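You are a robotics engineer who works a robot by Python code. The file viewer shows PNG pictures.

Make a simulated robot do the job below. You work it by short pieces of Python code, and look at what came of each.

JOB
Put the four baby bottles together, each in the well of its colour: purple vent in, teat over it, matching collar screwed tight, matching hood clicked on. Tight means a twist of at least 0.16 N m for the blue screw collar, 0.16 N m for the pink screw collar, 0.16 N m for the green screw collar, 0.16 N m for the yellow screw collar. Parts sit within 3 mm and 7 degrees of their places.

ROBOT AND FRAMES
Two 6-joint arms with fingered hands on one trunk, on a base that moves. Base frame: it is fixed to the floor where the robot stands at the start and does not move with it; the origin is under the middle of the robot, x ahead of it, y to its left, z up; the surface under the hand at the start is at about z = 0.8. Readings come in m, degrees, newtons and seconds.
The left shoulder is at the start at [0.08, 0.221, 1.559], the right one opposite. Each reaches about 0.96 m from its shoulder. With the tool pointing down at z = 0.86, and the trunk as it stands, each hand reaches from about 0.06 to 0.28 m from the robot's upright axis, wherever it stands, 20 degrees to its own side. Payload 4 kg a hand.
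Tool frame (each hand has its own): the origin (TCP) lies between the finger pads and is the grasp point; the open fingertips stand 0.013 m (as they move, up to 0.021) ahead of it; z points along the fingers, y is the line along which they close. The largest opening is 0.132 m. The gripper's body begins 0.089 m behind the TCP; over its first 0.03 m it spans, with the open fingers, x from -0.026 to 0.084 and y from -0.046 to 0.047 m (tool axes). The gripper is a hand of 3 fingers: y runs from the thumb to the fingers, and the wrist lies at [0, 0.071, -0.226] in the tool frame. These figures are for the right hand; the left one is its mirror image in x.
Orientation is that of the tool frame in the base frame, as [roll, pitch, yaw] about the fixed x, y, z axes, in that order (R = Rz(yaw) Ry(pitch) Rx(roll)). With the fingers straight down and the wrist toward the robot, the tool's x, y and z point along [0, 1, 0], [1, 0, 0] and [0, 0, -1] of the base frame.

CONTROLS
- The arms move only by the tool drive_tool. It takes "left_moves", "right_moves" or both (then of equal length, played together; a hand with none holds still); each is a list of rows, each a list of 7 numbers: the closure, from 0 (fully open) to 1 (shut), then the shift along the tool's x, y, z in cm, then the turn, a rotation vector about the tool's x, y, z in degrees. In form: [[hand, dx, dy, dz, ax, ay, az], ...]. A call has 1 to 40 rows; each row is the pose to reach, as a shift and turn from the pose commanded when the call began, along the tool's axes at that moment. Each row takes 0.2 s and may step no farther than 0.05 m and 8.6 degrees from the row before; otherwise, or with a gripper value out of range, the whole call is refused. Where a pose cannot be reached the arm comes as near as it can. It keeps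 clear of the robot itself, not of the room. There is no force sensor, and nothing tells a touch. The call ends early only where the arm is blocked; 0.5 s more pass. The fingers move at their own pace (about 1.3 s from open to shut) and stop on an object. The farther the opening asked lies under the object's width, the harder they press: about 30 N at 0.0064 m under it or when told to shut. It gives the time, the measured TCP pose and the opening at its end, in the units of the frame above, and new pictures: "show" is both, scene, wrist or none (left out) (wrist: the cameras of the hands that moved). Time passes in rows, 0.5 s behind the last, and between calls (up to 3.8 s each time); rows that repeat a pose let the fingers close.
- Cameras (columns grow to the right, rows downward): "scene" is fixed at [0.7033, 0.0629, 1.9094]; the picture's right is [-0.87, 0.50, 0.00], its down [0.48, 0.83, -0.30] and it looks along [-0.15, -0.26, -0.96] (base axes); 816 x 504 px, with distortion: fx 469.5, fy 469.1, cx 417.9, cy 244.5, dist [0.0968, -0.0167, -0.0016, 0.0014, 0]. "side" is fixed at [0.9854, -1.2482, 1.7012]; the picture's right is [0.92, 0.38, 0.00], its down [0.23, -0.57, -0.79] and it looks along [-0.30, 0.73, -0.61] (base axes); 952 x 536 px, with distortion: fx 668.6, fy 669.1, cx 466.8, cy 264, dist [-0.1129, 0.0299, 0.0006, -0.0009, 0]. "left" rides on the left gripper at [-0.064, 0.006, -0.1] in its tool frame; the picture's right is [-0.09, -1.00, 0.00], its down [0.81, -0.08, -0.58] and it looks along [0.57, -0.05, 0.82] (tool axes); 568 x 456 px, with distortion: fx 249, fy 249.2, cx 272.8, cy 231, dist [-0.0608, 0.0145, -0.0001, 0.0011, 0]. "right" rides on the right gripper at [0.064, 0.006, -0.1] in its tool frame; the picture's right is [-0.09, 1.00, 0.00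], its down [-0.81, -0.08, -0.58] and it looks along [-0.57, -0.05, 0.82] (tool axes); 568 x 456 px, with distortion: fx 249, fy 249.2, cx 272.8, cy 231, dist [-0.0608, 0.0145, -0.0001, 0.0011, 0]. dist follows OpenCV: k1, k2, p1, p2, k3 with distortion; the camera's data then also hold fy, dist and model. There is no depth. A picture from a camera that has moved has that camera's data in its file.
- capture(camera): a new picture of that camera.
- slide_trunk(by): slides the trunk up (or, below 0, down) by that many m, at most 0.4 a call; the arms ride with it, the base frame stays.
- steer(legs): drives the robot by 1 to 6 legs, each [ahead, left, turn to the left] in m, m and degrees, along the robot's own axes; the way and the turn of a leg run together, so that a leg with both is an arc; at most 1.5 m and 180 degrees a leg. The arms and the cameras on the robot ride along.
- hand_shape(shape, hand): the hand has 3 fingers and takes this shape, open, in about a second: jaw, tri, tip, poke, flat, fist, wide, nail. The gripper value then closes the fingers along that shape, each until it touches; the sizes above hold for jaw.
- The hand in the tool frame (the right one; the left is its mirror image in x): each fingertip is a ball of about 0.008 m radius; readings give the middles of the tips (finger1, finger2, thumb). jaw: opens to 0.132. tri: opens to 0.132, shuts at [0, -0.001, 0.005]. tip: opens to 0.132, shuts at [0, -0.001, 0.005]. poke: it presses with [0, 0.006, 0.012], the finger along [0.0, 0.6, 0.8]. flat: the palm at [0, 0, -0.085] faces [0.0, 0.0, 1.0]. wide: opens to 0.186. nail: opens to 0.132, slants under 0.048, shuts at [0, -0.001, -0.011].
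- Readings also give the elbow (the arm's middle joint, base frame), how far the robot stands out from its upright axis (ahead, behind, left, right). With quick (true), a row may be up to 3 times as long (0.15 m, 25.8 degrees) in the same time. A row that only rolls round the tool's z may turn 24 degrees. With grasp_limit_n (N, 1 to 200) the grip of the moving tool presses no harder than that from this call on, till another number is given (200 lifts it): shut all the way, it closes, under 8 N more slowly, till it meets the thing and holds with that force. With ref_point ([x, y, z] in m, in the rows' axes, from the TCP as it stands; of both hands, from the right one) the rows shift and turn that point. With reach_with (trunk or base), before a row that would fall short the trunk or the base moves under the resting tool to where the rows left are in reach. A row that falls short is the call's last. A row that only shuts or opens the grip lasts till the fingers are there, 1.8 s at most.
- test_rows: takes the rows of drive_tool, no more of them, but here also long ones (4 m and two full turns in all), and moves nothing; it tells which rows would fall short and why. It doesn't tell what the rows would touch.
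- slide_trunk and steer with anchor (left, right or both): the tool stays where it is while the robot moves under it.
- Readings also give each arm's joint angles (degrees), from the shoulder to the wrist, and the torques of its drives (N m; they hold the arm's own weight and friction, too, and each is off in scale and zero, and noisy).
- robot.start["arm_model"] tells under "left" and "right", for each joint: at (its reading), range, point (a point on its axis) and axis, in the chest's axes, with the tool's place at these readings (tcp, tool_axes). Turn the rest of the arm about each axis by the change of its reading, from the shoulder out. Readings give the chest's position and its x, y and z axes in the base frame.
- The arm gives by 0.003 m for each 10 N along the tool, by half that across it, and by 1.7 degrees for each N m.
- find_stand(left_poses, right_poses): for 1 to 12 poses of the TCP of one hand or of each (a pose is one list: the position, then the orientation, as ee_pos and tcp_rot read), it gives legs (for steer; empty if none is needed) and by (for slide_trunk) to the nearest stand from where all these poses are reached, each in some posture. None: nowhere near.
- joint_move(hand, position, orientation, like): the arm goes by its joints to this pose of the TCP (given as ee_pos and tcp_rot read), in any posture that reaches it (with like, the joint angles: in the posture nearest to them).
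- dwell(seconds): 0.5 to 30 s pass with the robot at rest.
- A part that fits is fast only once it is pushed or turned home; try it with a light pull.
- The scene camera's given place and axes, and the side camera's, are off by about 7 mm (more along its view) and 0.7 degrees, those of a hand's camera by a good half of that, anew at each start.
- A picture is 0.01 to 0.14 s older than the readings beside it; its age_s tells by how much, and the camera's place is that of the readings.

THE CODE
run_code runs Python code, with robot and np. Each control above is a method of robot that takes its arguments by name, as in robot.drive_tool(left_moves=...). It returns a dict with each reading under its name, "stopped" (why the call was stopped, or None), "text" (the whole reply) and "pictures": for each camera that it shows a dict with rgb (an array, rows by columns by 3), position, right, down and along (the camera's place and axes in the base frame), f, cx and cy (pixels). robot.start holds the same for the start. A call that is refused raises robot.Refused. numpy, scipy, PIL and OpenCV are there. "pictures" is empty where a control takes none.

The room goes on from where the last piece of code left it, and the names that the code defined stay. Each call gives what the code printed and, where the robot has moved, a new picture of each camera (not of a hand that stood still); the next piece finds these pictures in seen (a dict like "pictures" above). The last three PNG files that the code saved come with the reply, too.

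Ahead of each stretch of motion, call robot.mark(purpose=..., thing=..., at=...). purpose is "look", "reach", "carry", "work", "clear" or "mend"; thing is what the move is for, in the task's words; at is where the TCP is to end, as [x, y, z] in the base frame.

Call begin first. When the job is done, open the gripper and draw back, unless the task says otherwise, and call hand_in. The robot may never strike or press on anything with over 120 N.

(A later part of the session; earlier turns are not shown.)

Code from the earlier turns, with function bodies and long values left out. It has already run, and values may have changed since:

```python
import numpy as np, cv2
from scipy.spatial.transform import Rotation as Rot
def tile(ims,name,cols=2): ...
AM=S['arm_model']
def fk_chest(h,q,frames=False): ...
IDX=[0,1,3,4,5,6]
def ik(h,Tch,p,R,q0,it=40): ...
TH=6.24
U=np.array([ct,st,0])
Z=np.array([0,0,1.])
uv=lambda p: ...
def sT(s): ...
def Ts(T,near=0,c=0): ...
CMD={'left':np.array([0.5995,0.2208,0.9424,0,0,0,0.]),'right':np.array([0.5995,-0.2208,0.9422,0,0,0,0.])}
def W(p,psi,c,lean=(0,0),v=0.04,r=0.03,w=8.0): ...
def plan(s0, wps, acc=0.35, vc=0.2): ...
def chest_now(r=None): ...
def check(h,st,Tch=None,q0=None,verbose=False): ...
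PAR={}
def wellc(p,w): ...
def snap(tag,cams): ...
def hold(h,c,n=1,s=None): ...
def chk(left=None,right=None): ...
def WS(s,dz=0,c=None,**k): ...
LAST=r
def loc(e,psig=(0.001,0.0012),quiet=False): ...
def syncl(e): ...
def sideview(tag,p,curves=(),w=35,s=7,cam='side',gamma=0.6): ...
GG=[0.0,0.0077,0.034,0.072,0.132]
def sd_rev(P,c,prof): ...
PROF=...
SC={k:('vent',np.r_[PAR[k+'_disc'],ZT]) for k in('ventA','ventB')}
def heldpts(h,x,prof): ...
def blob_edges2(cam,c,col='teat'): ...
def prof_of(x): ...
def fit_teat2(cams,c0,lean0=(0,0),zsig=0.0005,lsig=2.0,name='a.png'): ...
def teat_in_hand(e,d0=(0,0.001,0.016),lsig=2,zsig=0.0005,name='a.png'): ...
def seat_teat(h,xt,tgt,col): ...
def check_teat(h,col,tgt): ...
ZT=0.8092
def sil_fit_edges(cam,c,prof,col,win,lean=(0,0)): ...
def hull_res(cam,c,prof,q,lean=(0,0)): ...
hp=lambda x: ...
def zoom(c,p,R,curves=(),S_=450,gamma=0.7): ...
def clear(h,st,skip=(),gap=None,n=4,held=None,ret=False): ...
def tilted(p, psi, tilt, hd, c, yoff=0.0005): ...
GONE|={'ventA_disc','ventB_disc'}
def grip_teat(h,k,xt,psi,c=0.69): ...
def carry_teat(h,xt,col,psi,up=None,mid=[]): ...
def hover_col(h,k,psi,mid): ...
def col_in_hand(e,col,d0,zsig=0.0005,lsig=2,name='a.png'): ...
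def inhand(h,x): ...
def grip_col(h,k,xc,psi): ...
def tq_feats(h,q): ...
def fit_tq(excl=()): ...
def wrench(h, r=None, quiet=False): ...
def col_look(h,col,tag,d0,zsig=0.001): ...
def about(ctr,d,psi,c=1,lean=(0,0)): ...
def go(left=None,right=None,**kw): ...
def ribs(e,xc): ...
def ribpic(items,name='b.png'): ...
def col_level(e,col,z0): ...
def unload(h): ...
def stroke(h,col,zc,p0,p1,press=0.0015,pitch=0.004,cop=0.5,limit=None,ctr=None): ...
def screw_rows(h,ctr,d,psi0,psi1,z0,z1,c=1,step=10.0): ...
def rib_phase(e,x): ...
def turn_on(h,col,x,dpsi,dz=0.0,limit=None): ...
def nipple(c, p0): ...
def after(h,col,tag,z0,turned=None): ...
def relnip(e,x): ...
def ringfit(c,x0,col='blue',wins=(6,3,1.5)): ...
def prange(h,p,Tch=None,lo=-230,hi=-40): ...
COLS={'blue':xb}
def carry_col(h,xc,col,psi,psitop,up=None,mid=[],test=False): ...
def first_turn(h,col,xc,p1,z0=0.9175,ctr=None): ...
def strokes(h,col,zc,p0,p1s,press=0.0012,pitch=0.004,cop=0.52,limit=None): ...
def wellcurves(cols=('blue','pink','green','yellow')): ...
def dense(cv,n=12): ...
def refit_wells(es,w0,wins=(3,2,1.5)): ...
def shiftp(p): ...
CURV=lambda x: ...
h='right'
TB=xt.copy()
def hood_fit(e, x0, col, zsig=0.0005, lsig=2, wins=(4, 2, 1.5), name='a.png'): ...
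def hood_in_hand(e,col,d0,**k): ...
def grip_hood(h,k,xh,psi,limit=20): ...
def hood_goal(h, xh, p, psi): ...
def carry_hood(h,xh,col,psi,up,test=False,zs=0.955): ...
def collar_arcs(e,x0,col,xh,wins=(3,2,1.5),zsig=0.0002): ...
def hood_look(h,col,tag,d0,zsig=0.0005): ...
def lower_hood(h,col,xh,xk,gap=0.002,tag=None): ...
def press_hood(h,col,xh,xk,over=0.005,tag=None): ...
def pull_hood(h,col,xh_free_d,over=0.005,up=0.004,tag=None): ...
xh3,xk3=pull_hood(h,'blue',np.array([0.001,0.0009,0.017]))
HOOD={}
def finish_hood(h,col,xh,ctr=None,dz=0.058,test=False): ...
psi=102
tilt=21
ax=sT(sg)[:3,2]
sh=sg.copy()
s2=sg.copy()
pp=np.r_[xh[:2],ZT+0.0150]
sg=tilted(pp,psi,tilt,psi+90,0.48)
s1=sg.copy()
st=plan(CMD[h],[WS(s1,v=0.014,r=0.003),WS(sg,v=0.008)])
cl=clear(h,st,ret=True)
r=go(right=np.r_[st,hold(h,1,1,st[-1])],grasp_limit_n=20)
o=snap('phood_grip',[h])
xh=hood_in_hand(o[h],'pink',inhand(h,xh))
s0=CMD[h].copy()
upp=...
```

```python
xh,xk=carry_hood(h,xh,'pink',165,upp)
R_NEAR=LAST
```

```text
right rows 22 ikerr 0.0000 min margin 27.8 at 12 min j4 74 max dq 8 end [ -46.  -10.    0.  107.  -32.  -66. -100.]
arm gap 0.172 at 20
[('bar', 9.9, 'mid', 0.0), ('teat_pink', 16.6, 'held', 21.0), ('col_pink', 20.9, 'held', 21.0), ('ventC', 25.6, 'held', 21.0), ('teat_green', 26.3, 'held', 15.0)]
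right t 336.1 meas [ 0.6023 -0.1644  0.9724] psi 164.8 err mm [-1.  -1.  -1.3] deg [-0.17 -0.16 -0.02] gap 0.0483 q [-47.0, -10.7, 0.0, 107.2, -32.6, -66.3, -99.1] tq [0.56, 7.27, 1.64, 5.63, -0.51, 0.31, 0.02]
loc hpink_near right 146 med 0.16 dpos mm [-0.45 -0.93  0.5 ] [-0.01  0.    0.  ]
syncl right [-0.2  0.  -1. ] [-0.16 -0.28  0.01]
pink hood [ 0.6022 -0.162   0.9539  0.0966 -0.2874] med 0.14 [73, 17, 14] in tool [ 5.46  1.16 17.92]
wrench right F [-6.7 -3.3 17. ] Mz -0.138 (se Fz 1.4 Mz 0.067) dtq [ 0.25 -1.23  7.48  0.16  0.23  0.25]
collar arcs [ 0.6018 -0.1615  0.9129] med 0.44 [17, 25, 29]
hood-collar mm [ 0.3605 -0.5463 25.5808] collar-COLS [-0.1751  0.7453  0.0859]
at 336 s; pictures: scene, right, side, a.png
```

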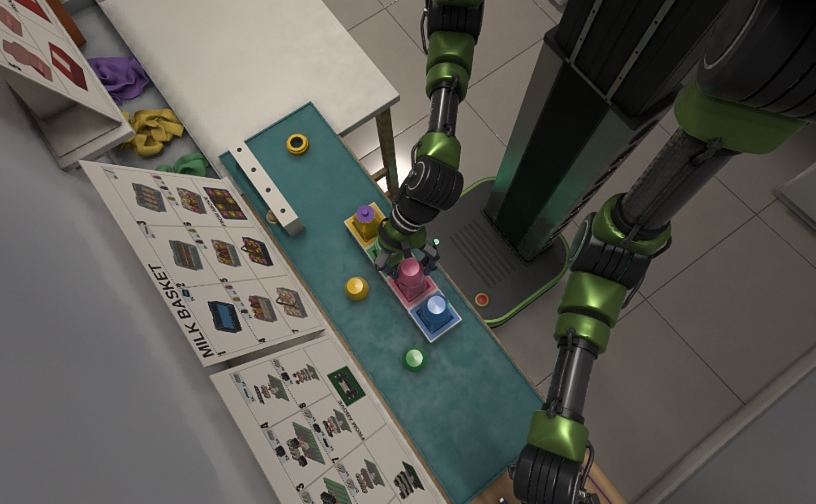

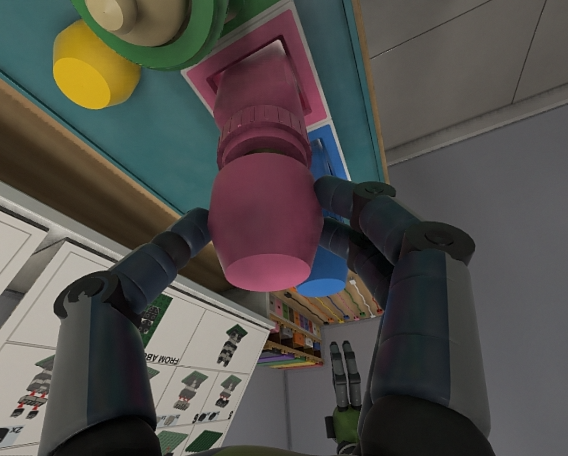

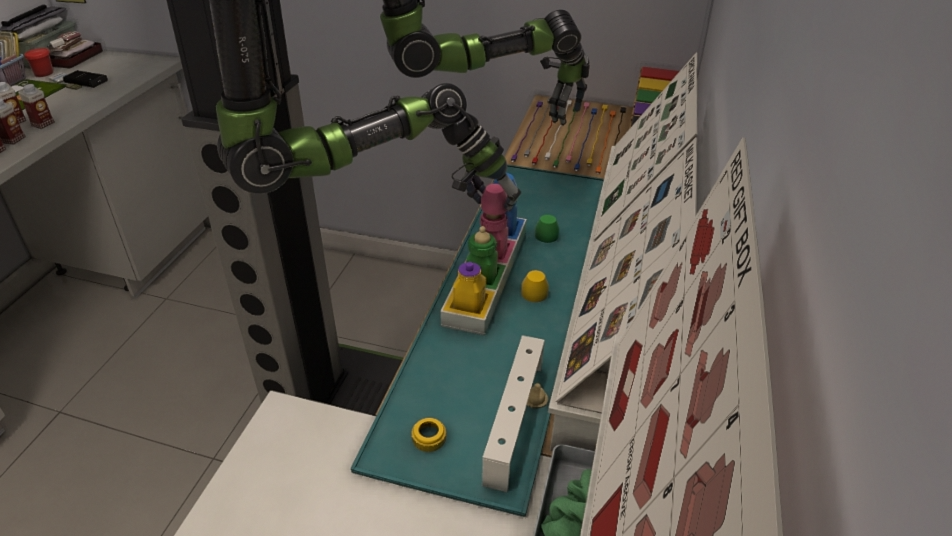

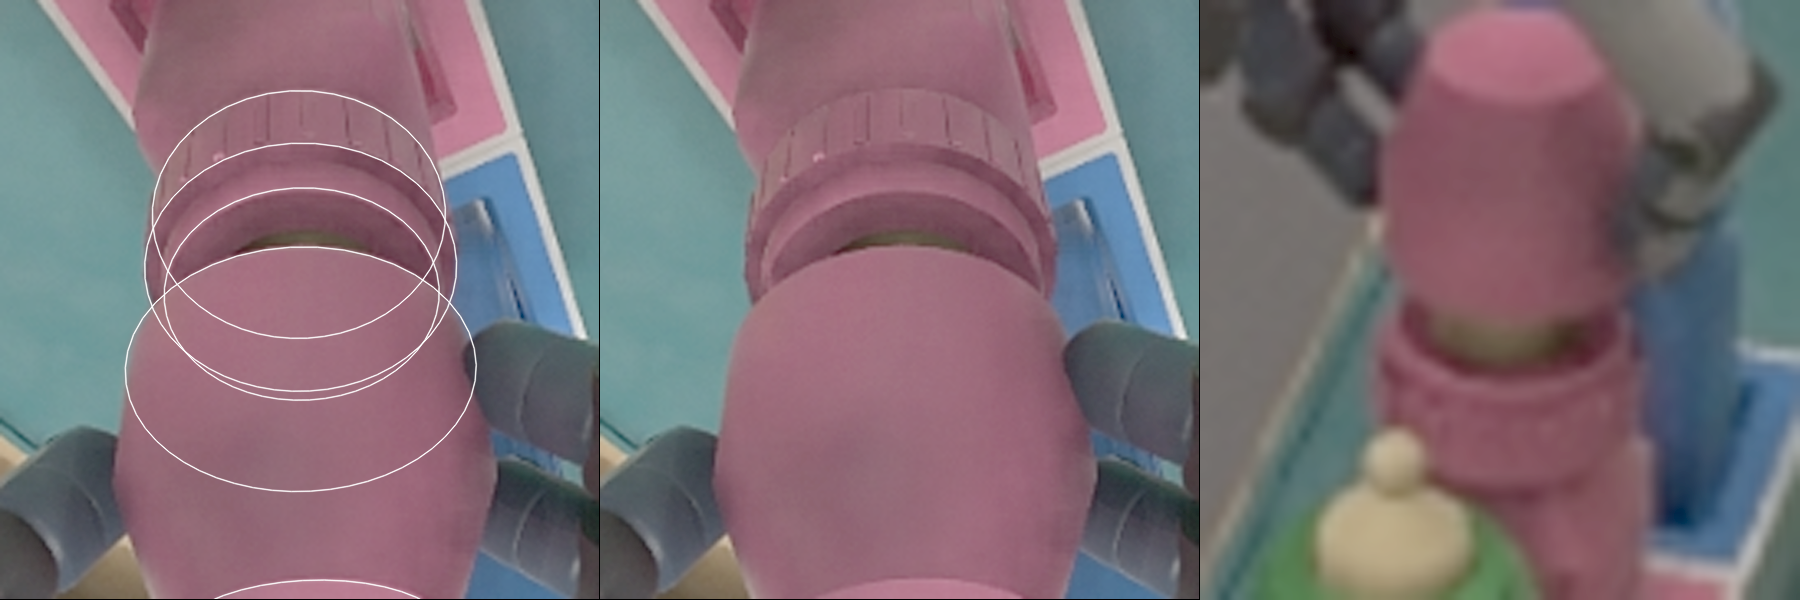

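```python
xh,xk=lower_hood(h,'pink',xh,xk)
```

```text
right rows 5 ikerr 0.0000 min margin 41.5 at 0 min j4 103 max dq 1 end [-46. -10.   0. 103. -33. -63. -98.]
right t 337.5 meas [ 0.6032 -0.1618  0.9491] psi 164.8 err mm [0.3 1.  0. ] deg [ 0.04  0.13 -0.28] gap 0.0483 q [-47.2, -10.5, 0.0, 103.3, -33.7, -63.3, -96.6] tq [0.53, 6.68, 1.88, 5.02, -0.33, 0.26, 0.03]
loc hpink_on right 91 med 0.21 dpos mm [0.29 0.82 0.11] [ 0.01 -0.05  0.06]
syncl right [-0.7 -1.1  1.1] [ 0.1   0.14 -0.34]
pink hood [ 0.6013 -0.1625  0.9314  0.0968 -0.3081] med 0.15 [73, 17, 13] in tool [ 5.45  1.19 17.92]
wrench right F [-7.  -2.9 16. ] Mz -0.154 (se Fz 1.4 Mz 0.067) dtq [ 0.22 -1.83  7.01  0.34  0.19  0.26]
collar arcs [ 0.6016 -0.1622  0.9129] med 0.31 [17, 20, 0]
hood-collar mm [-0.3644 -0.2265  3.0122] collar-COLS [-0.2076 -0.773   0.0668]
at 337 s; pictures: scene, right, side, a.png
```

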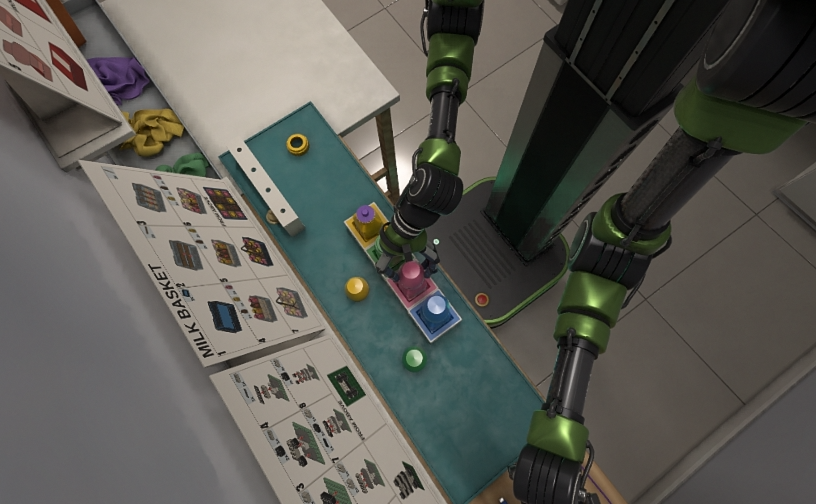

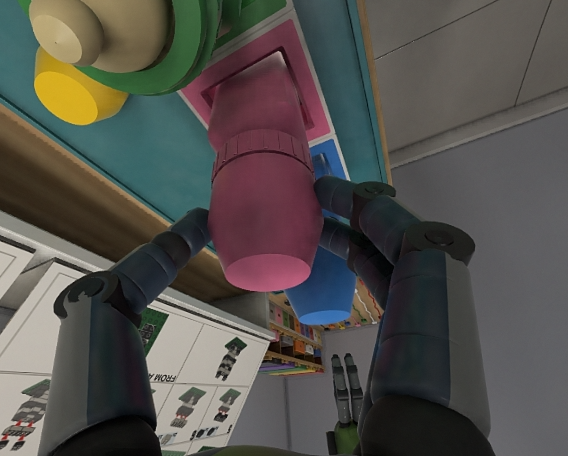

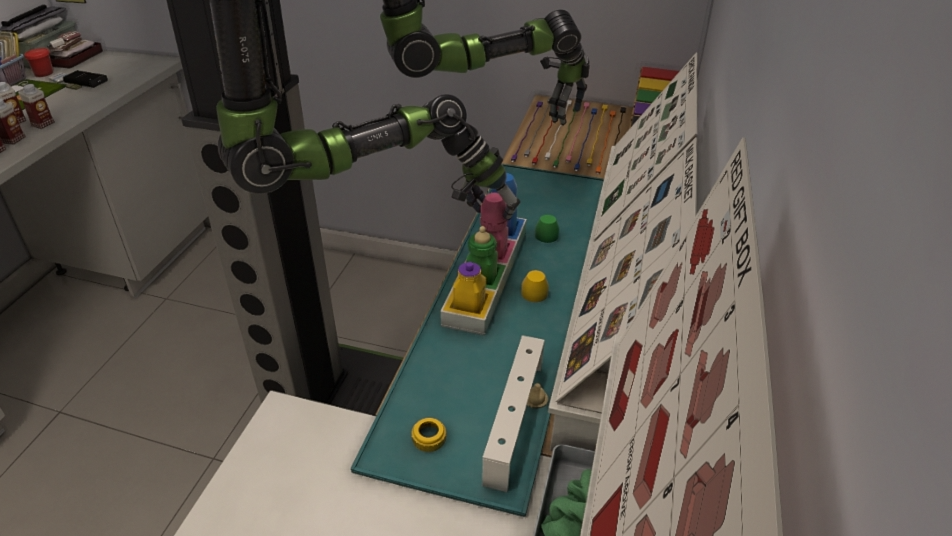

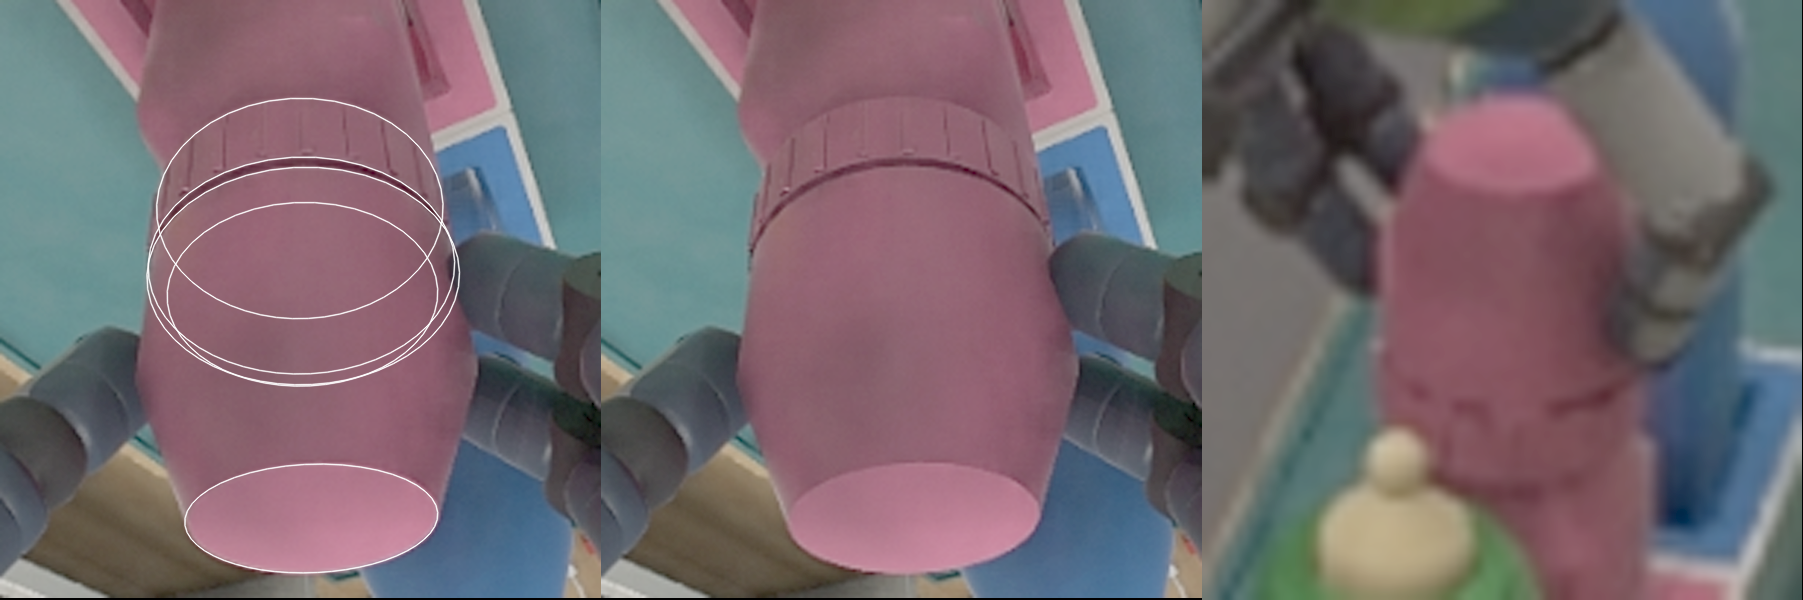

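```python
d_free=inhand(h,xh)
xh2,xk2=press_hood(h,'pink',xh,xk)
```

```text
right t 338.7 meas [ 0.6035 -0.1628  0.9464] psi 164.6 err mm [0.8 0.8 4.3] deg [-0.22  0.    0.2 ] gap 0.0485 q [-46.7, -10.1, 0.0, 102.5, -33.0, -63.2, -97.1] tq [-0.01, 1.74, 1.69, -0.02, 0.73, -0.27, -0.23]
[[0.0126, 0.0324, 0.0056], [-0.0117, 0.0319, 0.0051], [-0.0004, -0.0304, 0.003]]
loc hpink_press right 121 med 0.14 dpos mm [ 0.57 -0.48  0.18] [ 0.    0.04 -0.02]
syncl right [0.5 0.6 5.5] [-0.13  0.23  0.26]
pink hood [ 0.602  -0.1615  0.93   -0.4988  0.2593] med 0.12 [73, 9, 14] in tool [ 4.96  1.27 16.97]
wrench right F [-7.  -0.   2.5] Mz -0.046 (se Fz 1.4 Mz 0.067) dtq [-0.32 -6.9   1.75  1.4  -0.34  0.  ]
collar arcs [ 0.6022 -0.1613  0.9129] med 0.21 [18, 0, 0]
hood-collar mm [-0.1657 -0.162   1.6388] collar-COLS [0.31   0.175  0.0006]
at 339 s; pictures: scene, side, a.png
```

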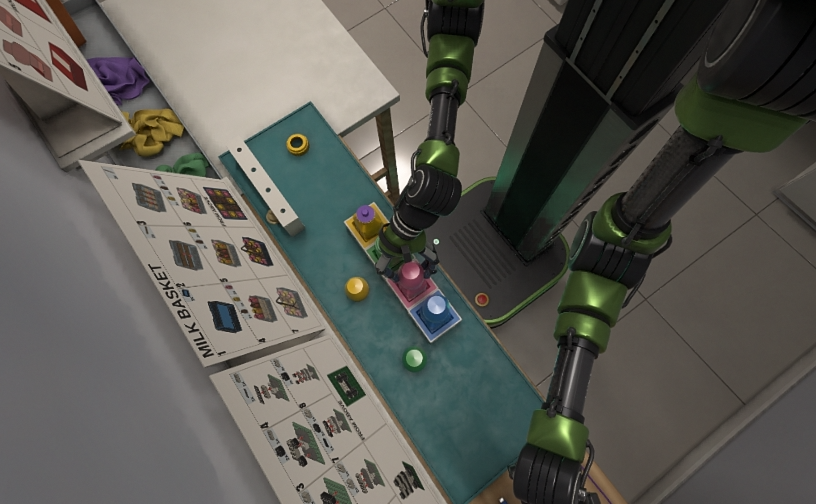

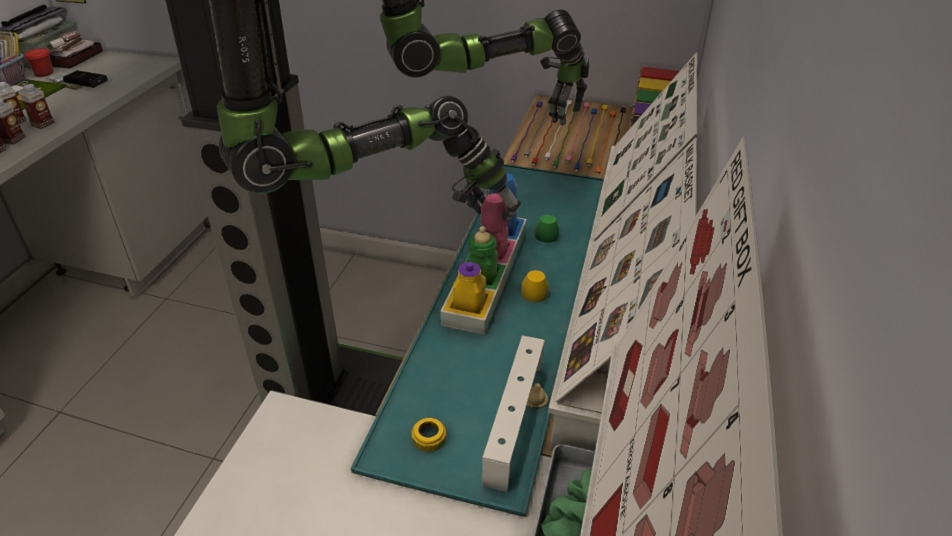

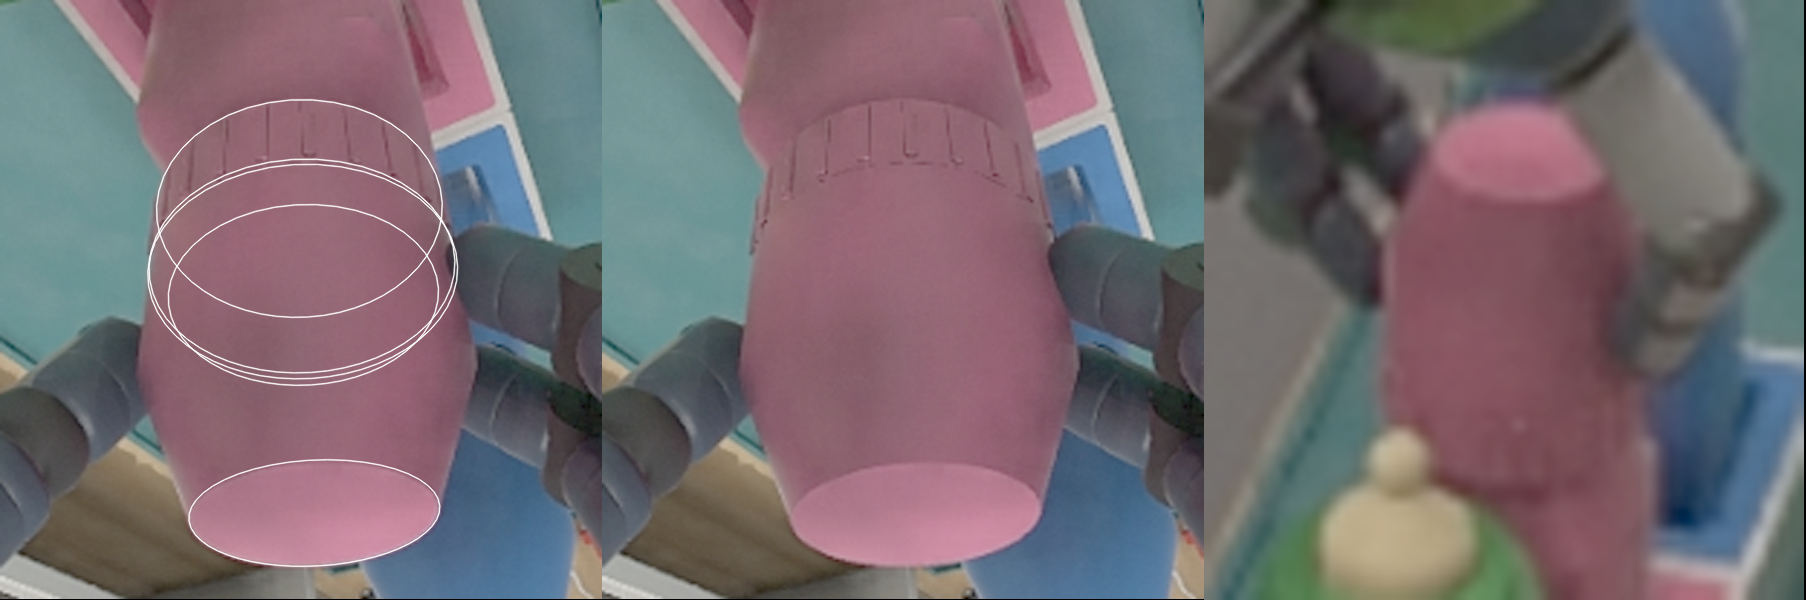

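```python
xh3,xk3=pull_hood(h,'pink',d_free,up=0.005)
```

```text
right t 339.8 meas [ 0.6032 -0.1624  0.95  ] psi 164.7 err mm [ 0.5  1.2 -2.1] deg [-0.1  -0.06  0.36] gap 0.0485 q [-47.1, -10.2, 0.0, 103.2, -33.1, -64.1, -97.3] tq [-0.29, 8.37, 1.73, 6.67, -0.23, 0.26, 0.11]
loc hpink_pull right 122 med 0.14 dpos mm [0.62 0.25 0.64] [ 0.01 -0.01  0.03]
syncl right [-0.7  1.3 -2.3] [-0.1  -0.22  0.41]
pink hood [ 0.601  -0.1607  0.931  -0.9189 -0.1304] med 0.11 [73, 9, 14] in tool [ 5.14  1.09 18.17]
wrench right F [-9.  -3.  20.4] Mz -0.236 (se Fz 1.4 Mz 0.066) dtq [-0.6  -0.23  8.34  0.44  0.19  0.34]
collar arcs [ 0.6013 -0.16    0.9129] med 0.16 [17, 4, 0]
hood-collar mm [-0.3369 -0.7252  2.6035] collar-COLS [-0.5378  1.4793  0.0232]
at 340 s; pictures: scene, side, a.png
```

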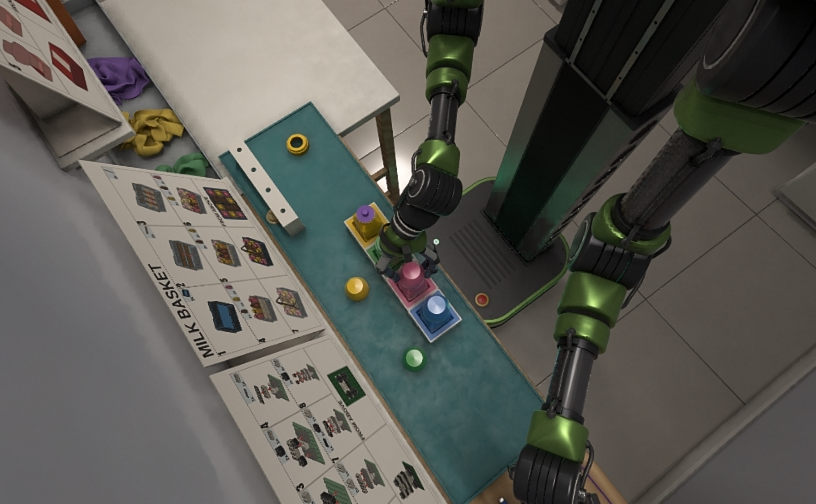

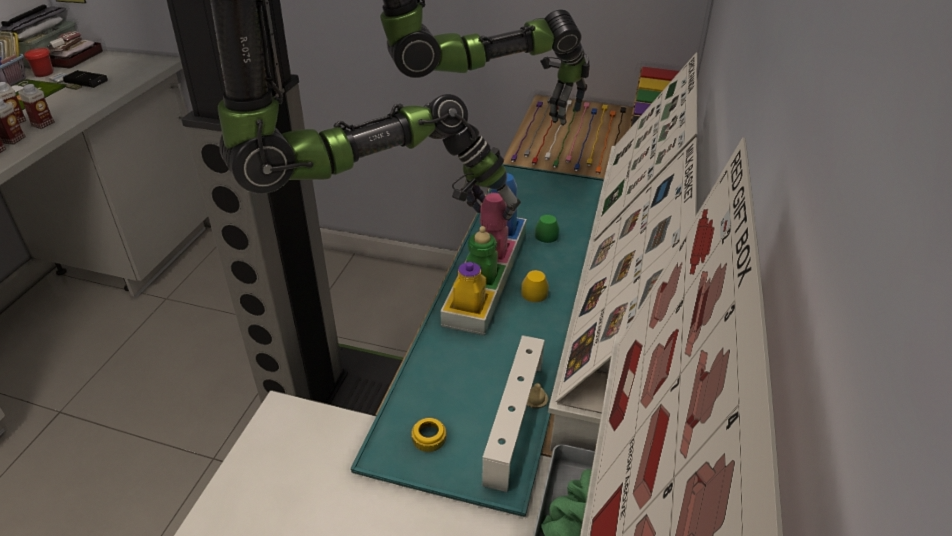

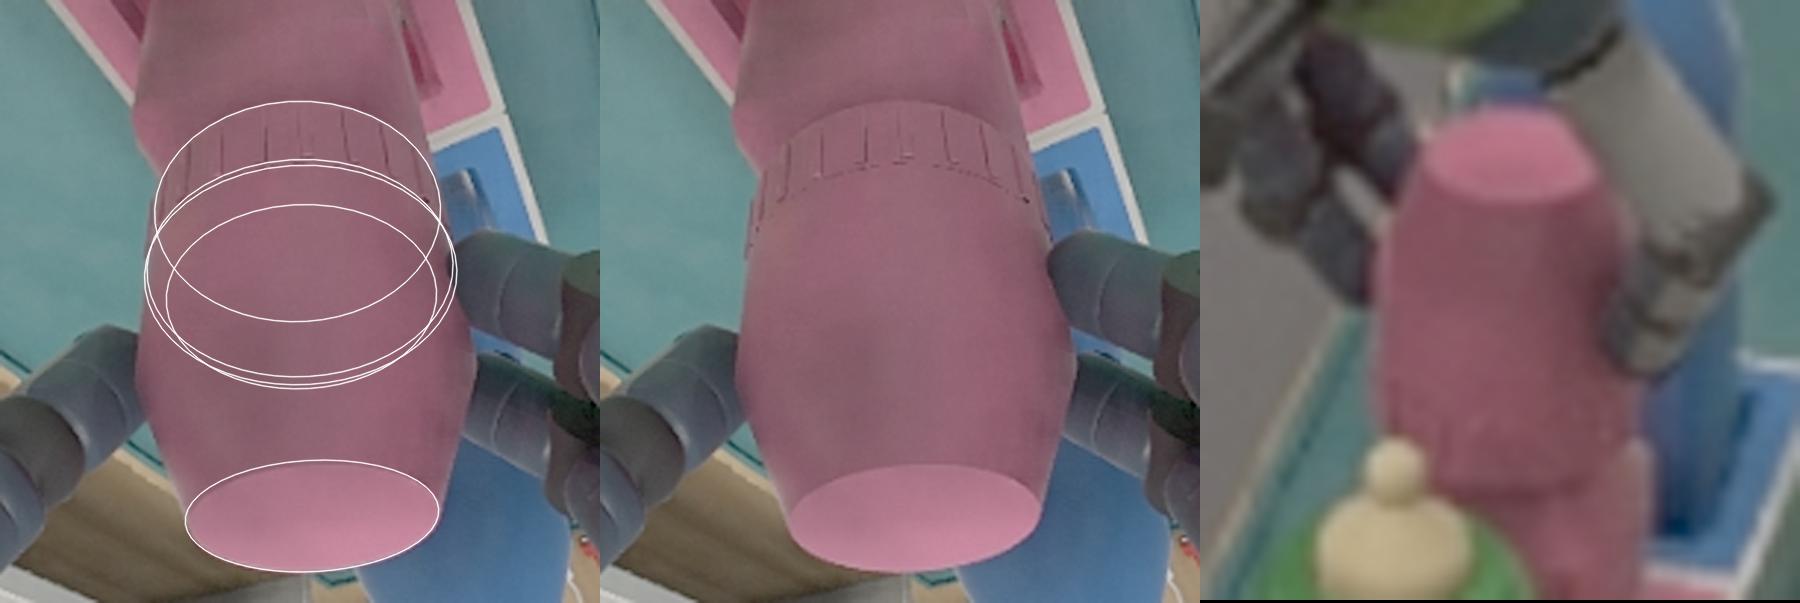

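```python
print(uv(TB[:3]), LAST['right_joint angles'], AM['right']['range'])
SC['teatB']=('teat',np.r_[TB[:2],ZT])
def side_pose(t,rho,hc,du,c,hd=0.0,p=None):
    # hand pointing away from the robot, tilted t from the vertical, camera up, rolled rho (thumb low); ball plane centre at height hc
    p=TB[:2] if p is None else p
    a=np.radians(TH+hd); u_=np.array([np.cos(a),np.sin(a),0]); t_=np.radians(t); r_=np.radians(rho)
    z=np.sin(t_)*u_-np.cos(t_)*Z; x=np.cos(t_)*u_+np.sin(t_)*Z; y=np.cross(z,x)
    y2=np.cos(r_)*y+np.sin(r_)*x; x2=np.cross(y2,z)
    T=np.eye(4); T[:3,:3]=np.c_[x2,y2,z]; T[:3,3]=np.r_[p,ZT+hc]+du*u_-T[:3,:3]@[0,0,0.0047]
    return Ts(T,-84,c)
import itertools
seeds=[[0,10,0,40,a,b,c_] for a in(-120,-60,0,60,120) for b in(-70,70) for c_ in(-120,-40,40,120)]
def allik(h,Tch,s):
    T=sT(s); out=[]
    for q0 in seeds:
        q,e,m=ik(h,Tch,T[:3,3],T[:3,:3],q0,60)
        q[4]=(q[4]+180)%360-180; q[6]=(q[6]+180)%360-180; q[5]=(q[5]+180)%360-180
        rg=np.array(AM[h]['range']); m=np.minimum(q-rg[:,0],rg[:,1]-q)[IDX].min()
        if e<0.03 and not any(np.abs(q-k[0]).max()<5 for k in out): out.append((q,e,m))
    return [(np.round(q).tolist(),round(e,4),round(m)) for q,e,m in sorted(out,key=lambda k:k[1]) if m>-3][:3]
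for t,rho,hc in[(68,0,0.0225),(72,0,0.0228),(76,0,0.023),(72,8,0.0205),(76,8,0.0205),(72,14,0.018),(76,14,0.018),(80,14,0.018)]:
    s=side_pose(t,rho,hc,0.004,0.66)
    print(t,rho,np.round(s,3),clear(h,np.array([s]),skip=('teatB',),ret=True,n=4))
for dz in(0,-0.05,-0.1):
    T=chest_now(); T[2,3]+=dz
    for du in(0.004,-0.09):
        print(dz,du,allik(h,T,side_pose(74,10,0.02,du,0.66)))
```

```text
[ 0.7479 -0.5753] [-47.1, -10.2, 0.0, 103.2, -33.1, -64.1, -97.3] [[-107.0, 107.0], [-66.0, 124.0], [0.0, 0.0], [2.0, 147.0], [-164.0, 164.0], [-115.0, 115.0], [-172.0, 172.0]]
68 0 [  0.806  -0.491   0.833 -83.76    7.391 -67.597   0.66 ] [('leg1', 0.7, 'mid', 0.0), ('bar', 2.1, 'prox', 0.0), ('tray', 3.3, 'tip', 0.0), ('ycol', 43.5, 'wrist', 0.0)]
72 0 [  0.805  -0.491   0.833 -83.76    7.826 -71.573   0.66 ] [('leg1', 0.7, 'mid', 0.0), ('tray', 3.3, 'tip', 0.0), ('bar', 6.1, 'prox', 0.0), ('ycol', 34.2, 'wrist', 0.0)]
76 0 [  0.805  -0.491   0.833 -83.76    8.261 -75.55    0.66 ] [('leg1', 0.7, 'mid', 0.0), ('tray', 3.3, 'tip', 0.0), ('bar', 10.2, 'prox', 0.0), ('ycol', 25.7, 'wrist', 0.0)]
72 8 [  0.805  -0.491   0.831 -75.76    7.826 -71.573   0.66 ] [('leg1', 1.4, 'mid', 0.0), ('bar', 2.1, 'prox', 0.0), ('tray', 5.1, 'tip', 0.0), ('ycol', 38.6, 'wrist', 0.0)]
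76 8 [  0.805  -0.491   0.831 -75.76    8.261 -75.55    0.66 ] [('leg1', 1.5, 'mid', 0.0), ('tray', 5.0, 'tip', 0.0), ('bar', 6.5, 'prox', 0.0), ('ycol', 29.5, 'wrist', 0.0)]
72 14 [  0.805  -0.491   0.829 -69.76    7.826 -71.573   0.66 ] [('bar', 0.1, 'prox', 0.0), ('leg1', 2.8, 'mid', 0.0), ('tray', 2.9, 'tip', 0.0), ('ycol', 41.8, 'wrist', 0.0)]
76 14 [  0.805  -0.491   0.828 -69.76    8.261 -75.55    0.66 ] [('tray', 2.8, 'tip', 0.0), ('leg1', 2.9, 'mid', 0.0), ('bar', 4.5, 'prox', 0.0), ('ycol', 32.6, 'wrist', 0.0)]
80 14 [  0.805  -0.491   0.828 -69.76    8.695 -79.526   0.66 ] [('tray', 1.2, 'palm', 0.0), ('leg1', 2.8, 'mid', 0.0), ('bar', 7.9, 'mid', 0.0), ('ycol', 24.6, 'wrist', 0.0)]
0 0.004 [([28.0, 21.0, 0.0, 7.0, -82.0, 64.0, 123.0], np.float64(0.0), 5), ([28.0, 16.0, 0.0, 17.0, -84.0, 64.0, 128.0], np.float64(0.0), 15), ([28.0, 21.0, 0.0, 8.0, 98.0, -64.0, -57.0], np.float64(0.0), 6)]
0 -0.09 [([40.0, -3.0, 0.0, 45.0, 83.0, -71.0, -42.0], np.float64(0.0), 43), ([40.0, -3.0, 0.0, 45.0, -97.0, 71.0, 138.0], np.float64(0.0), 34)]
-0.05 0.004 [([28.0, 1.0, 0.0, 53.0, -95.0, 64.0, 151.0], np.float64(0.0), 21), ([28.0, 1.0, 0.0, 53.0, 85.0, -64.0, -29.0], np.float64(0.0), 51)]
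-0.05 -0.09 [([40.0, -11.0, 0.0, 65.0, -101.0, 73.0, 150.0], np.float64(0.0), 22), ([40.0, -11.0, 0.0, 65.0, 79.0, -73.0, -30.0], np.float64(0.0), 42)]
-0.1 0.004 [([28.0, -5.0, 0.0, 70.0, 80.0, -65.0, -16.0], np.float64(0.0), 50), ([28.0, -5.0, 0.0, 70.0, -100.0, 65.0, 164.0], np.float64(0.0), 8)]
-0.1 -0.09 [([40.0, -16.0, 0.0, 80.0, -104.0, 75.0, 160.0], np.float64(0.0), 12), ([40.0, -16.0, 0.0, 80.0, 76.0, -75.0, -20.0], np.float64(0.0), 40)]
at 340 s; pictures: none, as the robot has not moved
```

```python
def side_pose(t,rho,hc,du,c,hd=0.0,p=None,dy=0.0):
    p=TB[:2] if p is None else p
    a=np.radians(TH+hd); u_=np.array([np.cos(a),np.sin(a),0]); t_=np.radians(t); r_=np.radians(rho)
    z=np.sin(t_)*u_-np.cos(t_)*Z; x=np.cos(t_)*u_+np.sin(t_)*Z; y=np.cross(z,x)
    y2=np.cos(r_)*y+np.sin(r_)*x; x2=np.cross(y2,z)
    T=np.eye(4); T[:3,:3]=np.c_[x2,y2,z]; T[:3,3]=np.r_[p,ZT+hc]+du*u_+dy*y-T[:3,:3]@[0,0,0.0047]
    return Ts(T,-84,c)
def tips_touch(s,p=None):
    p=np.r_[TB[:2],ZT] if p is None else p; T=sT(s); out=[]
    for nm,x,sg in(('up',0.012,1),('low',-0.012,1),('th',0,-1)):
        ys=np.linspace(0.132*(1-s[6])/2+0.008,0.008,200); P=np.c_[x+0*ys,sg*ys,0.0047+0*ys]@T[:3,:3].T+T[:3,3]; d=sd_rev(P,p,PROF['teat'])-0.008
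        i=np.argmax(d<0) if (d<0).any() else -1; q=P[i]-p
        out.append((nm,'open clr %.1f'%(d[0]*1e3),'y %.1f'%(ys[i]*1e3),'u %.1f h %.1f'%(q@U*1e3,q[2]*1e3)))
    return out
for t,rho,hc,hd,c_,dy in[(77,0,0.0235,5,0.70,0.001),(77,7,0.0215,5,0.69,0.001),(77,10,0.0205,5,0.69,0.001),(78,13,0.0195,5,0.68,0.0),(78,10,0.0205,7,0.69,0.001),(78,10,0.0205,3,0.69,0.001)]:
    s=side_pose(t,rho,hc,0.004,c_,hd,dy=dy); sb=s.copy(); sb[:3]-=0.04*np.array([np.cos(np.radians(TH+hd)),np.sin(np.radians(TH+hd)),0])
    print(t,rho,hd,clear(h,np.linspace(sb,s,9),ret=True,n=5)); print('    ',tips_touch(s))
print(GG)
```

```text
77 0 5 [('tray', 3.7, 'tip', 0.0), ('teatB', 4.6, 'tip', 7.5), ('leg1', 7.4, 'mid', 8.0), ('bar', 9.7, 'prox', 8.0), ('ycol', 11.3, 'wrist', 8.0)]
     [('up', 'open clr 15.9', 'y 10.7', 'u 7.7 h 35.2'), ('low', 'open clr 4.6', 'y 21.9', 'u 3.3 h 11.8'), ('th', 'open clr 7.1', 'y 19.3', 'u 2.4 h 23.5')]
77 7 5 [('tray', 5.2, 'tip', 0.0), ('teatB', 5.3, 'tip', 7.5), ('bar', 6.3, 'prox', 8.0), ('leg1', 8.2, 'mid', 8.0), ('ycol', 15.4, 'wrist', 8.0)]
     [('up', 'open clr 15.2', 'y 12.2', 'u 8.0 h 34.6'), ('low', 'open clr 7.0', 'y 20.5', 'u 3.9 h 12.3'), ('th', 'open clr 5.4', 'y 22.1', 'u 1.6 h 18.9')]
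77 10 5 [('teatB', 4.3, 'tip', 7.5), ('bar', 5.1, 'prox', 8.0), ('tray', 5.7, 'tip', 0.0), ('leg1', 8.8, 'mid', 8.0), ('ycol', 17.2, 'wrist', 8.0)]
     [('up', 'open clr 14.6', 'y 12.9', 'u 8.2 h 34.2'), ('low', 'open clr 7.7', 'y 20.0', 'u 4.1 h 12.4'), ('th', 'open clr 4.5', 'y 23.3', 'u 1.2 h 16.6')]
78 13 5 [('tray', 4.5, 'tip', 0.0), ('bar', 5.0, 'prox', 8.0), ('teatB', 5.3, 'tip', 7.5), ('leg1', 8.5, 'mid', 8.0), ('ycol', 17.0, 'wrist', 8.0)]
     [('up', 'open clr 13.5', 'y 14.8', 'u 8.1 h 34.2'), ('low', 'open clr 8.2', 'y 20.6', 'u 4.5 h 12.6'), ('th', 'open clr 5.4', 'y 23.3', 'u 0.9 h 14.4')]
78 10 7 [('teatB', 4.3, 'tip', 7.5), ('tray', 5.7, 'tip', 0.0), ('bar', 6.0, 'prox', 8.0), ('ycol', 10.7, 'wrist', 8.0), ('leg1', 11.1, 'mid', 8.0)]
     [('up', 'open clr 14.5', 'y 13.0', 'u 8.3 h 34.3'), ('low', 'open clr 7.7', 'y 20.0', 'u 5.0 h 12.3'), ('th', 'open clr 4.5', 'y 23.3', 'u 0.5 h 16.5')]
78 10 3 [('teatB', 4.3, 'tip', 7.5), ('tray', 5.7, 'tip', 0.0), ('bar', 6.5, 'prox', 8.0), ('leg1', 6.6, 'mid', 8.0), ('ycol', 19.1, 'wrist', 8.0)]
     [('up', 'open clr 14.5', 'y 13.0', 'u 7.5 h 34.3'), ('low', 'open clr 7.7', 'y 20.0', 'u 3.5 h 12.3'), ('th', 'open clr 4.5', 'y 23.3', 'u 2.0 h 16.5')]
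[0.0, 0.0077, 0.034, 0.072, 0.132]
at 340 s; pictures: none, as the robot has not moved
```

```python
from scipy.spatial.transform import Slerp
SP=dict(t=78,rho=10,hd=3)
def spose(du,hc=0.020,c=0.69,dy=0.0,p=None): return side_pose(SP['t'],SP['rho'],hc,du,c,SP['hd'],p=p,dy=dy)
top=finish_hood(h,'pink',xh3,test=True)
sE=spose(-0.09,0.020+0.008+0.05); print(sE)
R0_=Rot.from_matrix(sT(top)[:3,:3]); R1_=Rot.from_matrix(sT(sE)[:3,:3]); print('geodesic',np.degrees((R1_*R0_.inv()).magnitude()),np.round((R1_*R0_.inv()).as_rotvec(degrees=True)))
Tch=chest_now(); qa=ik(h,Tch,top[:3],sT(top)[:3,:3],LAST['right_joint angles'],50)[0]; qb,e_,m=ik(h,Tch,sE[:3],sT(sE)[:3,:3],[40,-3,0,55,80,-70,-35],80); print(np.round(qa),np.round(qb),e_,m)
prev=None; tot=0; near=165
for k in np.linspace(0,1,13):
    q=qa+(qb-qa)*k; T=Tch@fk_chest(h,q); R=Rot.from_matrix(T[:3,:3])
    if prev is not None: tot+=np.degrees((R*prev.inv()).magnitude())
    prev=R; s=Ts(T,near); near=s[3]; print(np.round(s,3),np.round(q),round(tot))
```

```text
right rows 7 ikerr 0.0000 min margin 35.4 at 6 min j4 102 max dq 3 end [ -46.  -10.    0.  112.  -31.  -71. -103.]
clear right [('hood_pink', 8.7, 'tip', 0.0), ('col_pink', 12.0, 'tip', 0.0), ('teat_pink', 17.8, 'tip', 0.0), ('ventC', 18.9, 'tip', 0.0)]
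[  0.7126  -0.5058   0.8882 -70.76    12.5245 -76.9879   0.69  ]
geodesic 146.80349618095394 [-89. -73.  91.]
[ -46.  -10.    0.  112.  -31.  -71. -103.] [ 43.  -9.   0.  62.  79. -79. -35.] 3.387256237363475e-08 36.37491951411316
[  0.602  -0.163   1.004 164.685  19.379  -4.31    0.   ] [ -46.  -10.    0.  112.  -31.  -71. -103.] 0
[  0.607  -0.179   0.974 152.056  25.082   1.289   0.   ] [-39. -10.   0. 107. -21. -72. -98.] 16
[  0.612  -0.195   0.95  138.111  32.298   4.494   0.   ] [-31.  -9.   0. 103. -12. -73. -92.] 32
[  0.619  -0.209   0.932 122.804  40.444   4.732   0.   ] [-24.  -9.   0.  99.  -3. -73. -86.] 50
[  0.628  -0.225   0.92  106.083  48.674   1.582   0.   ] [-17.  -9.   0.  95.   6. -74. -81.] 67
[ 0.641 -0.243  0.912 87.907 55.91  -5.104  0.   ] [ -9.  -9.   0.  91.  15. -74. -75.] 85
[  0.656  -0.264   0.907  68.271  60.938 -15.068   0.   ] [ -2.  -9.   0.  87.  24. -75. -69.] 103
[  0.673  -0.291   0.904  47.234  62.593 -27.543   0.   ] [  6.  -9.   0.  82.  33. -76. -64.] 122
[  0.689  -0.323   0.903  24.944  60.016 -41.242   0.   ] [ 13.  -9.   0.  78.  42. -76. -58.] 141
[  0.704  -0.362   0.901   1.652  52.929 -54.515   0.   ] [ 21.  -9.   0.  74.  52. -77. -52.] 160
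[  0.714  -0.406   0.898 -22.308  41.806 -65.668   0.   ] [ 28.  -9.   0.  70.  61. -77. -47.] 178
[  0.717  -0.455   0.894 -46.562  27.817 -73.377   0.   ] [ 36.  -9.   0.  66.  70. -78. -41.] 197
[  0.713  -0.506   0.888 -70.76   12.524 -76.988   0.   ] [ 43.  -9.   0.  62.  79. -79. -35.] 216
at 340 s; pictures: none, as the robot has not moved
```

```python
def ease(n,a=0.18):
    t=np.linspace(0,1,2001); v=np.minimum(1,np.minimum(t/a+0.2,(1-t)/a+0.12)); s=np.cumsum(v); s=(s-s[0])/(s[-1]-s[0]); return np.interp(np.arange(1,n+1)/n,t,s)
def planR(s0,s1,ctrl,kr=(0,1),wmax=8.2,vmax=0.04,via=None):
    # Bezier for the place, shortest turn for the orientation
    from math import comb
    P=np.array([s0[:3]]+list(ctrl)+[s1[:3]],float); m=len(P)-1
    Rs=[sT(s0)[:3,:3]]+([] if via is None else [sT(via)[:3,:3]])+[sT(s1)[:3,:3]]; Rr=Rot.from_matrix(np.array(Rs))
    seg=np.r_[0,np.cumsum([(Rr[i+1]*Rr[i].inv()).magnitude() for i in range(len(Rs)-1)])]; sl=Slerp(seg/seg[-1],Rr)
    for n in range(4,41):
        out=[]; near=s0[3]
        for k in ease(n):
            T=np.eye(4); T[:3,3]=sum(comb(m,i)*k**i*(1-k)**(m-i)*P[i] for i in range(m+1)); T[:3,:3]=sl(np.clip((k-kr[0])/(kr[1]-kr[0]),0,1)).as_matrix()
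            s=Ts(T,near,s0[6]+(s1[6]-s0[6])*min(1,k*1.5)); near=s[3]; out.append(s)
        A=np.r_[[s0],out]; Rr2=Rot.from_matrix(np.array([sT(s)[:3,:3] for s in A]))
        if np.degrees((Rr2[1:]*Rr2[:-1].inv()).magnitude()).max()<wmax and np.linalg.norm(np.diff(A[:,:3],axis=0),axis=1).max()<vmax: return np.array(out)
    raise Exception('too long')
st=planR(top,sE,[[0.64,-0.20,1.05],[0.70,-0.42,1.04],[0.69,-0.51,0.96]])
check(h,st,q0=qa,verbose=True); print(clear(h,st,ret=True,n=6))
```

```text
[  0.605  -0.166   1.008 166.63   17.907  -5.033   0.457] [ -47.  -10.    0.  112.  -32.  -71. -105.] 0.0 35
[  0.61   -0.173   1.013 170.099  15.328  -6.45    0.468] [ -47.  -10.    0.  113.  -33.  -71. -110.] 0.0 34
[  0.618  -0.187   1.019 175.077  11.759  -8.754   0.485] [ -46.  -11.    0.  114.  -35.  -69. -116.] 0.0 33
[  0.627  -0.207   1.024 180.83    7.877 -11.786   0.505] [ -45.  -12.    0.  116.  -37.  -66. -123.] 0.0 31
[  0.636  -0.23    1.028 186.59    4.304 -15.174   0.525] [ -43.  -14.    0.  117.  -38.  -61. -130.] 0.0 30
[  0.645  -0.256   1.029 192.385   1.078 -18.888   0.544] [ -41.  -17.    0.  118.  -38.  -55. -138.] 0.0 29
[  0.654  -0.284   1.028 198.242  -1.76  -22.895   0.564] [ -38.  -20.    0.  119.  -38.  -48. -146.] 0.0 26
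[  0.661  -0.312   1.025 204.19   -4.17  -27.16    0.583] [ -33.  -24.    0.  119.  -37.  -40. -154.] 0.0 18
[  0.669  -0.34    1.02  210.257  -6.11  -31.646   0.603] [ -28.  -27.    0.  119.  -33.  -30. -166.] 0.0 6
[  0.675  -0.367   1.014 216.474  -7.536 -36.311   0.623] [ -21.  -29.    0.  117.  -22.  -21. -185.] 0.0 -13
[  0.681  -0.393   1.005 222.871  -8.404 -41.109   0.642] [ -13.  -31.    0.  115.   12.  -13. -228.] 0.0 -56
[  0.686  -0.417   0.995 229.479  -8.667 -45.986   0.662] [  -4.  -31.    0.  112.   63.  -17. -288.] 0.0 -116
[  0.69   -0.439   0.984 236.331  -8.279 -50.881   0.682] [   6.  -31.    0.  107.   82.  -28. -317.] 0.0 -145
[  0.693  -0.458   0.972 243.46   -7.198 -55.721   0.69 ] [  16.  -29.    0.  102.   88.  -40. -333.] 0.0 -161
[  0.697  -0.475   0.958 250.898  -5.382 -60.421   0.69 ] [  24.  -27.    0.   96.   88.  -51. -346.] 0.0 -174
[  0.7    -0.488   0.943 258.676  -2.801 -64.884   0.69 ] [  31.  -24.    0.   90.   87.  -61. -357.] 0.0 -185
[  0.703  -0.497   0.928 266.823   0.564 -68.998   0.69 ] [  37.  -20.    0.   83.   85.  -68. -368.] 0.0 -196
[  0.706  -0.503   0.913 275.236   4.648 -72.59    0.69 ] [  40.  -16.    0.   75.   83.  -74. -378.] 0.0 -206
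[  0.709  -0.506   0.9   282.175   8.406 -75.023   0.69 ] [  42.  -12.    0.   69.   81.  -77. -387.] 0.0 -215
[  0.711  -0.506   0.892 286.9    11.132 -76.395   0.69 ] [  43.  -10.    0.   64.   80.  -78. -393.] 0.0 -221
[  0.713  -0.506   0.888 289.24   12.524 -76.988   0.69 ] [  43.   -9.    0.   62.   79.  -79. -395.] 0.0 -223
right rows 21 ikerr 0.0000 min margin -223.4 at 20 min j4 62 max dq 60 end [  43.   -9.    0.   62.   79.  -79. -395.]
[('hood_pink', 25.9, 'tip', 0.5), ('teat_green', 36.7, 'tip', 5.0), ('bar', 37.1, 'tip', 20.0), ('teat_pink', 43.4, 'tip', 0.5), ('ventA', 55.3, 'tip', 8.0), ('hood_blue', 55.7, 'tip', 0.0)]
at 340 s; pictures: none, as the robot has not moved
```

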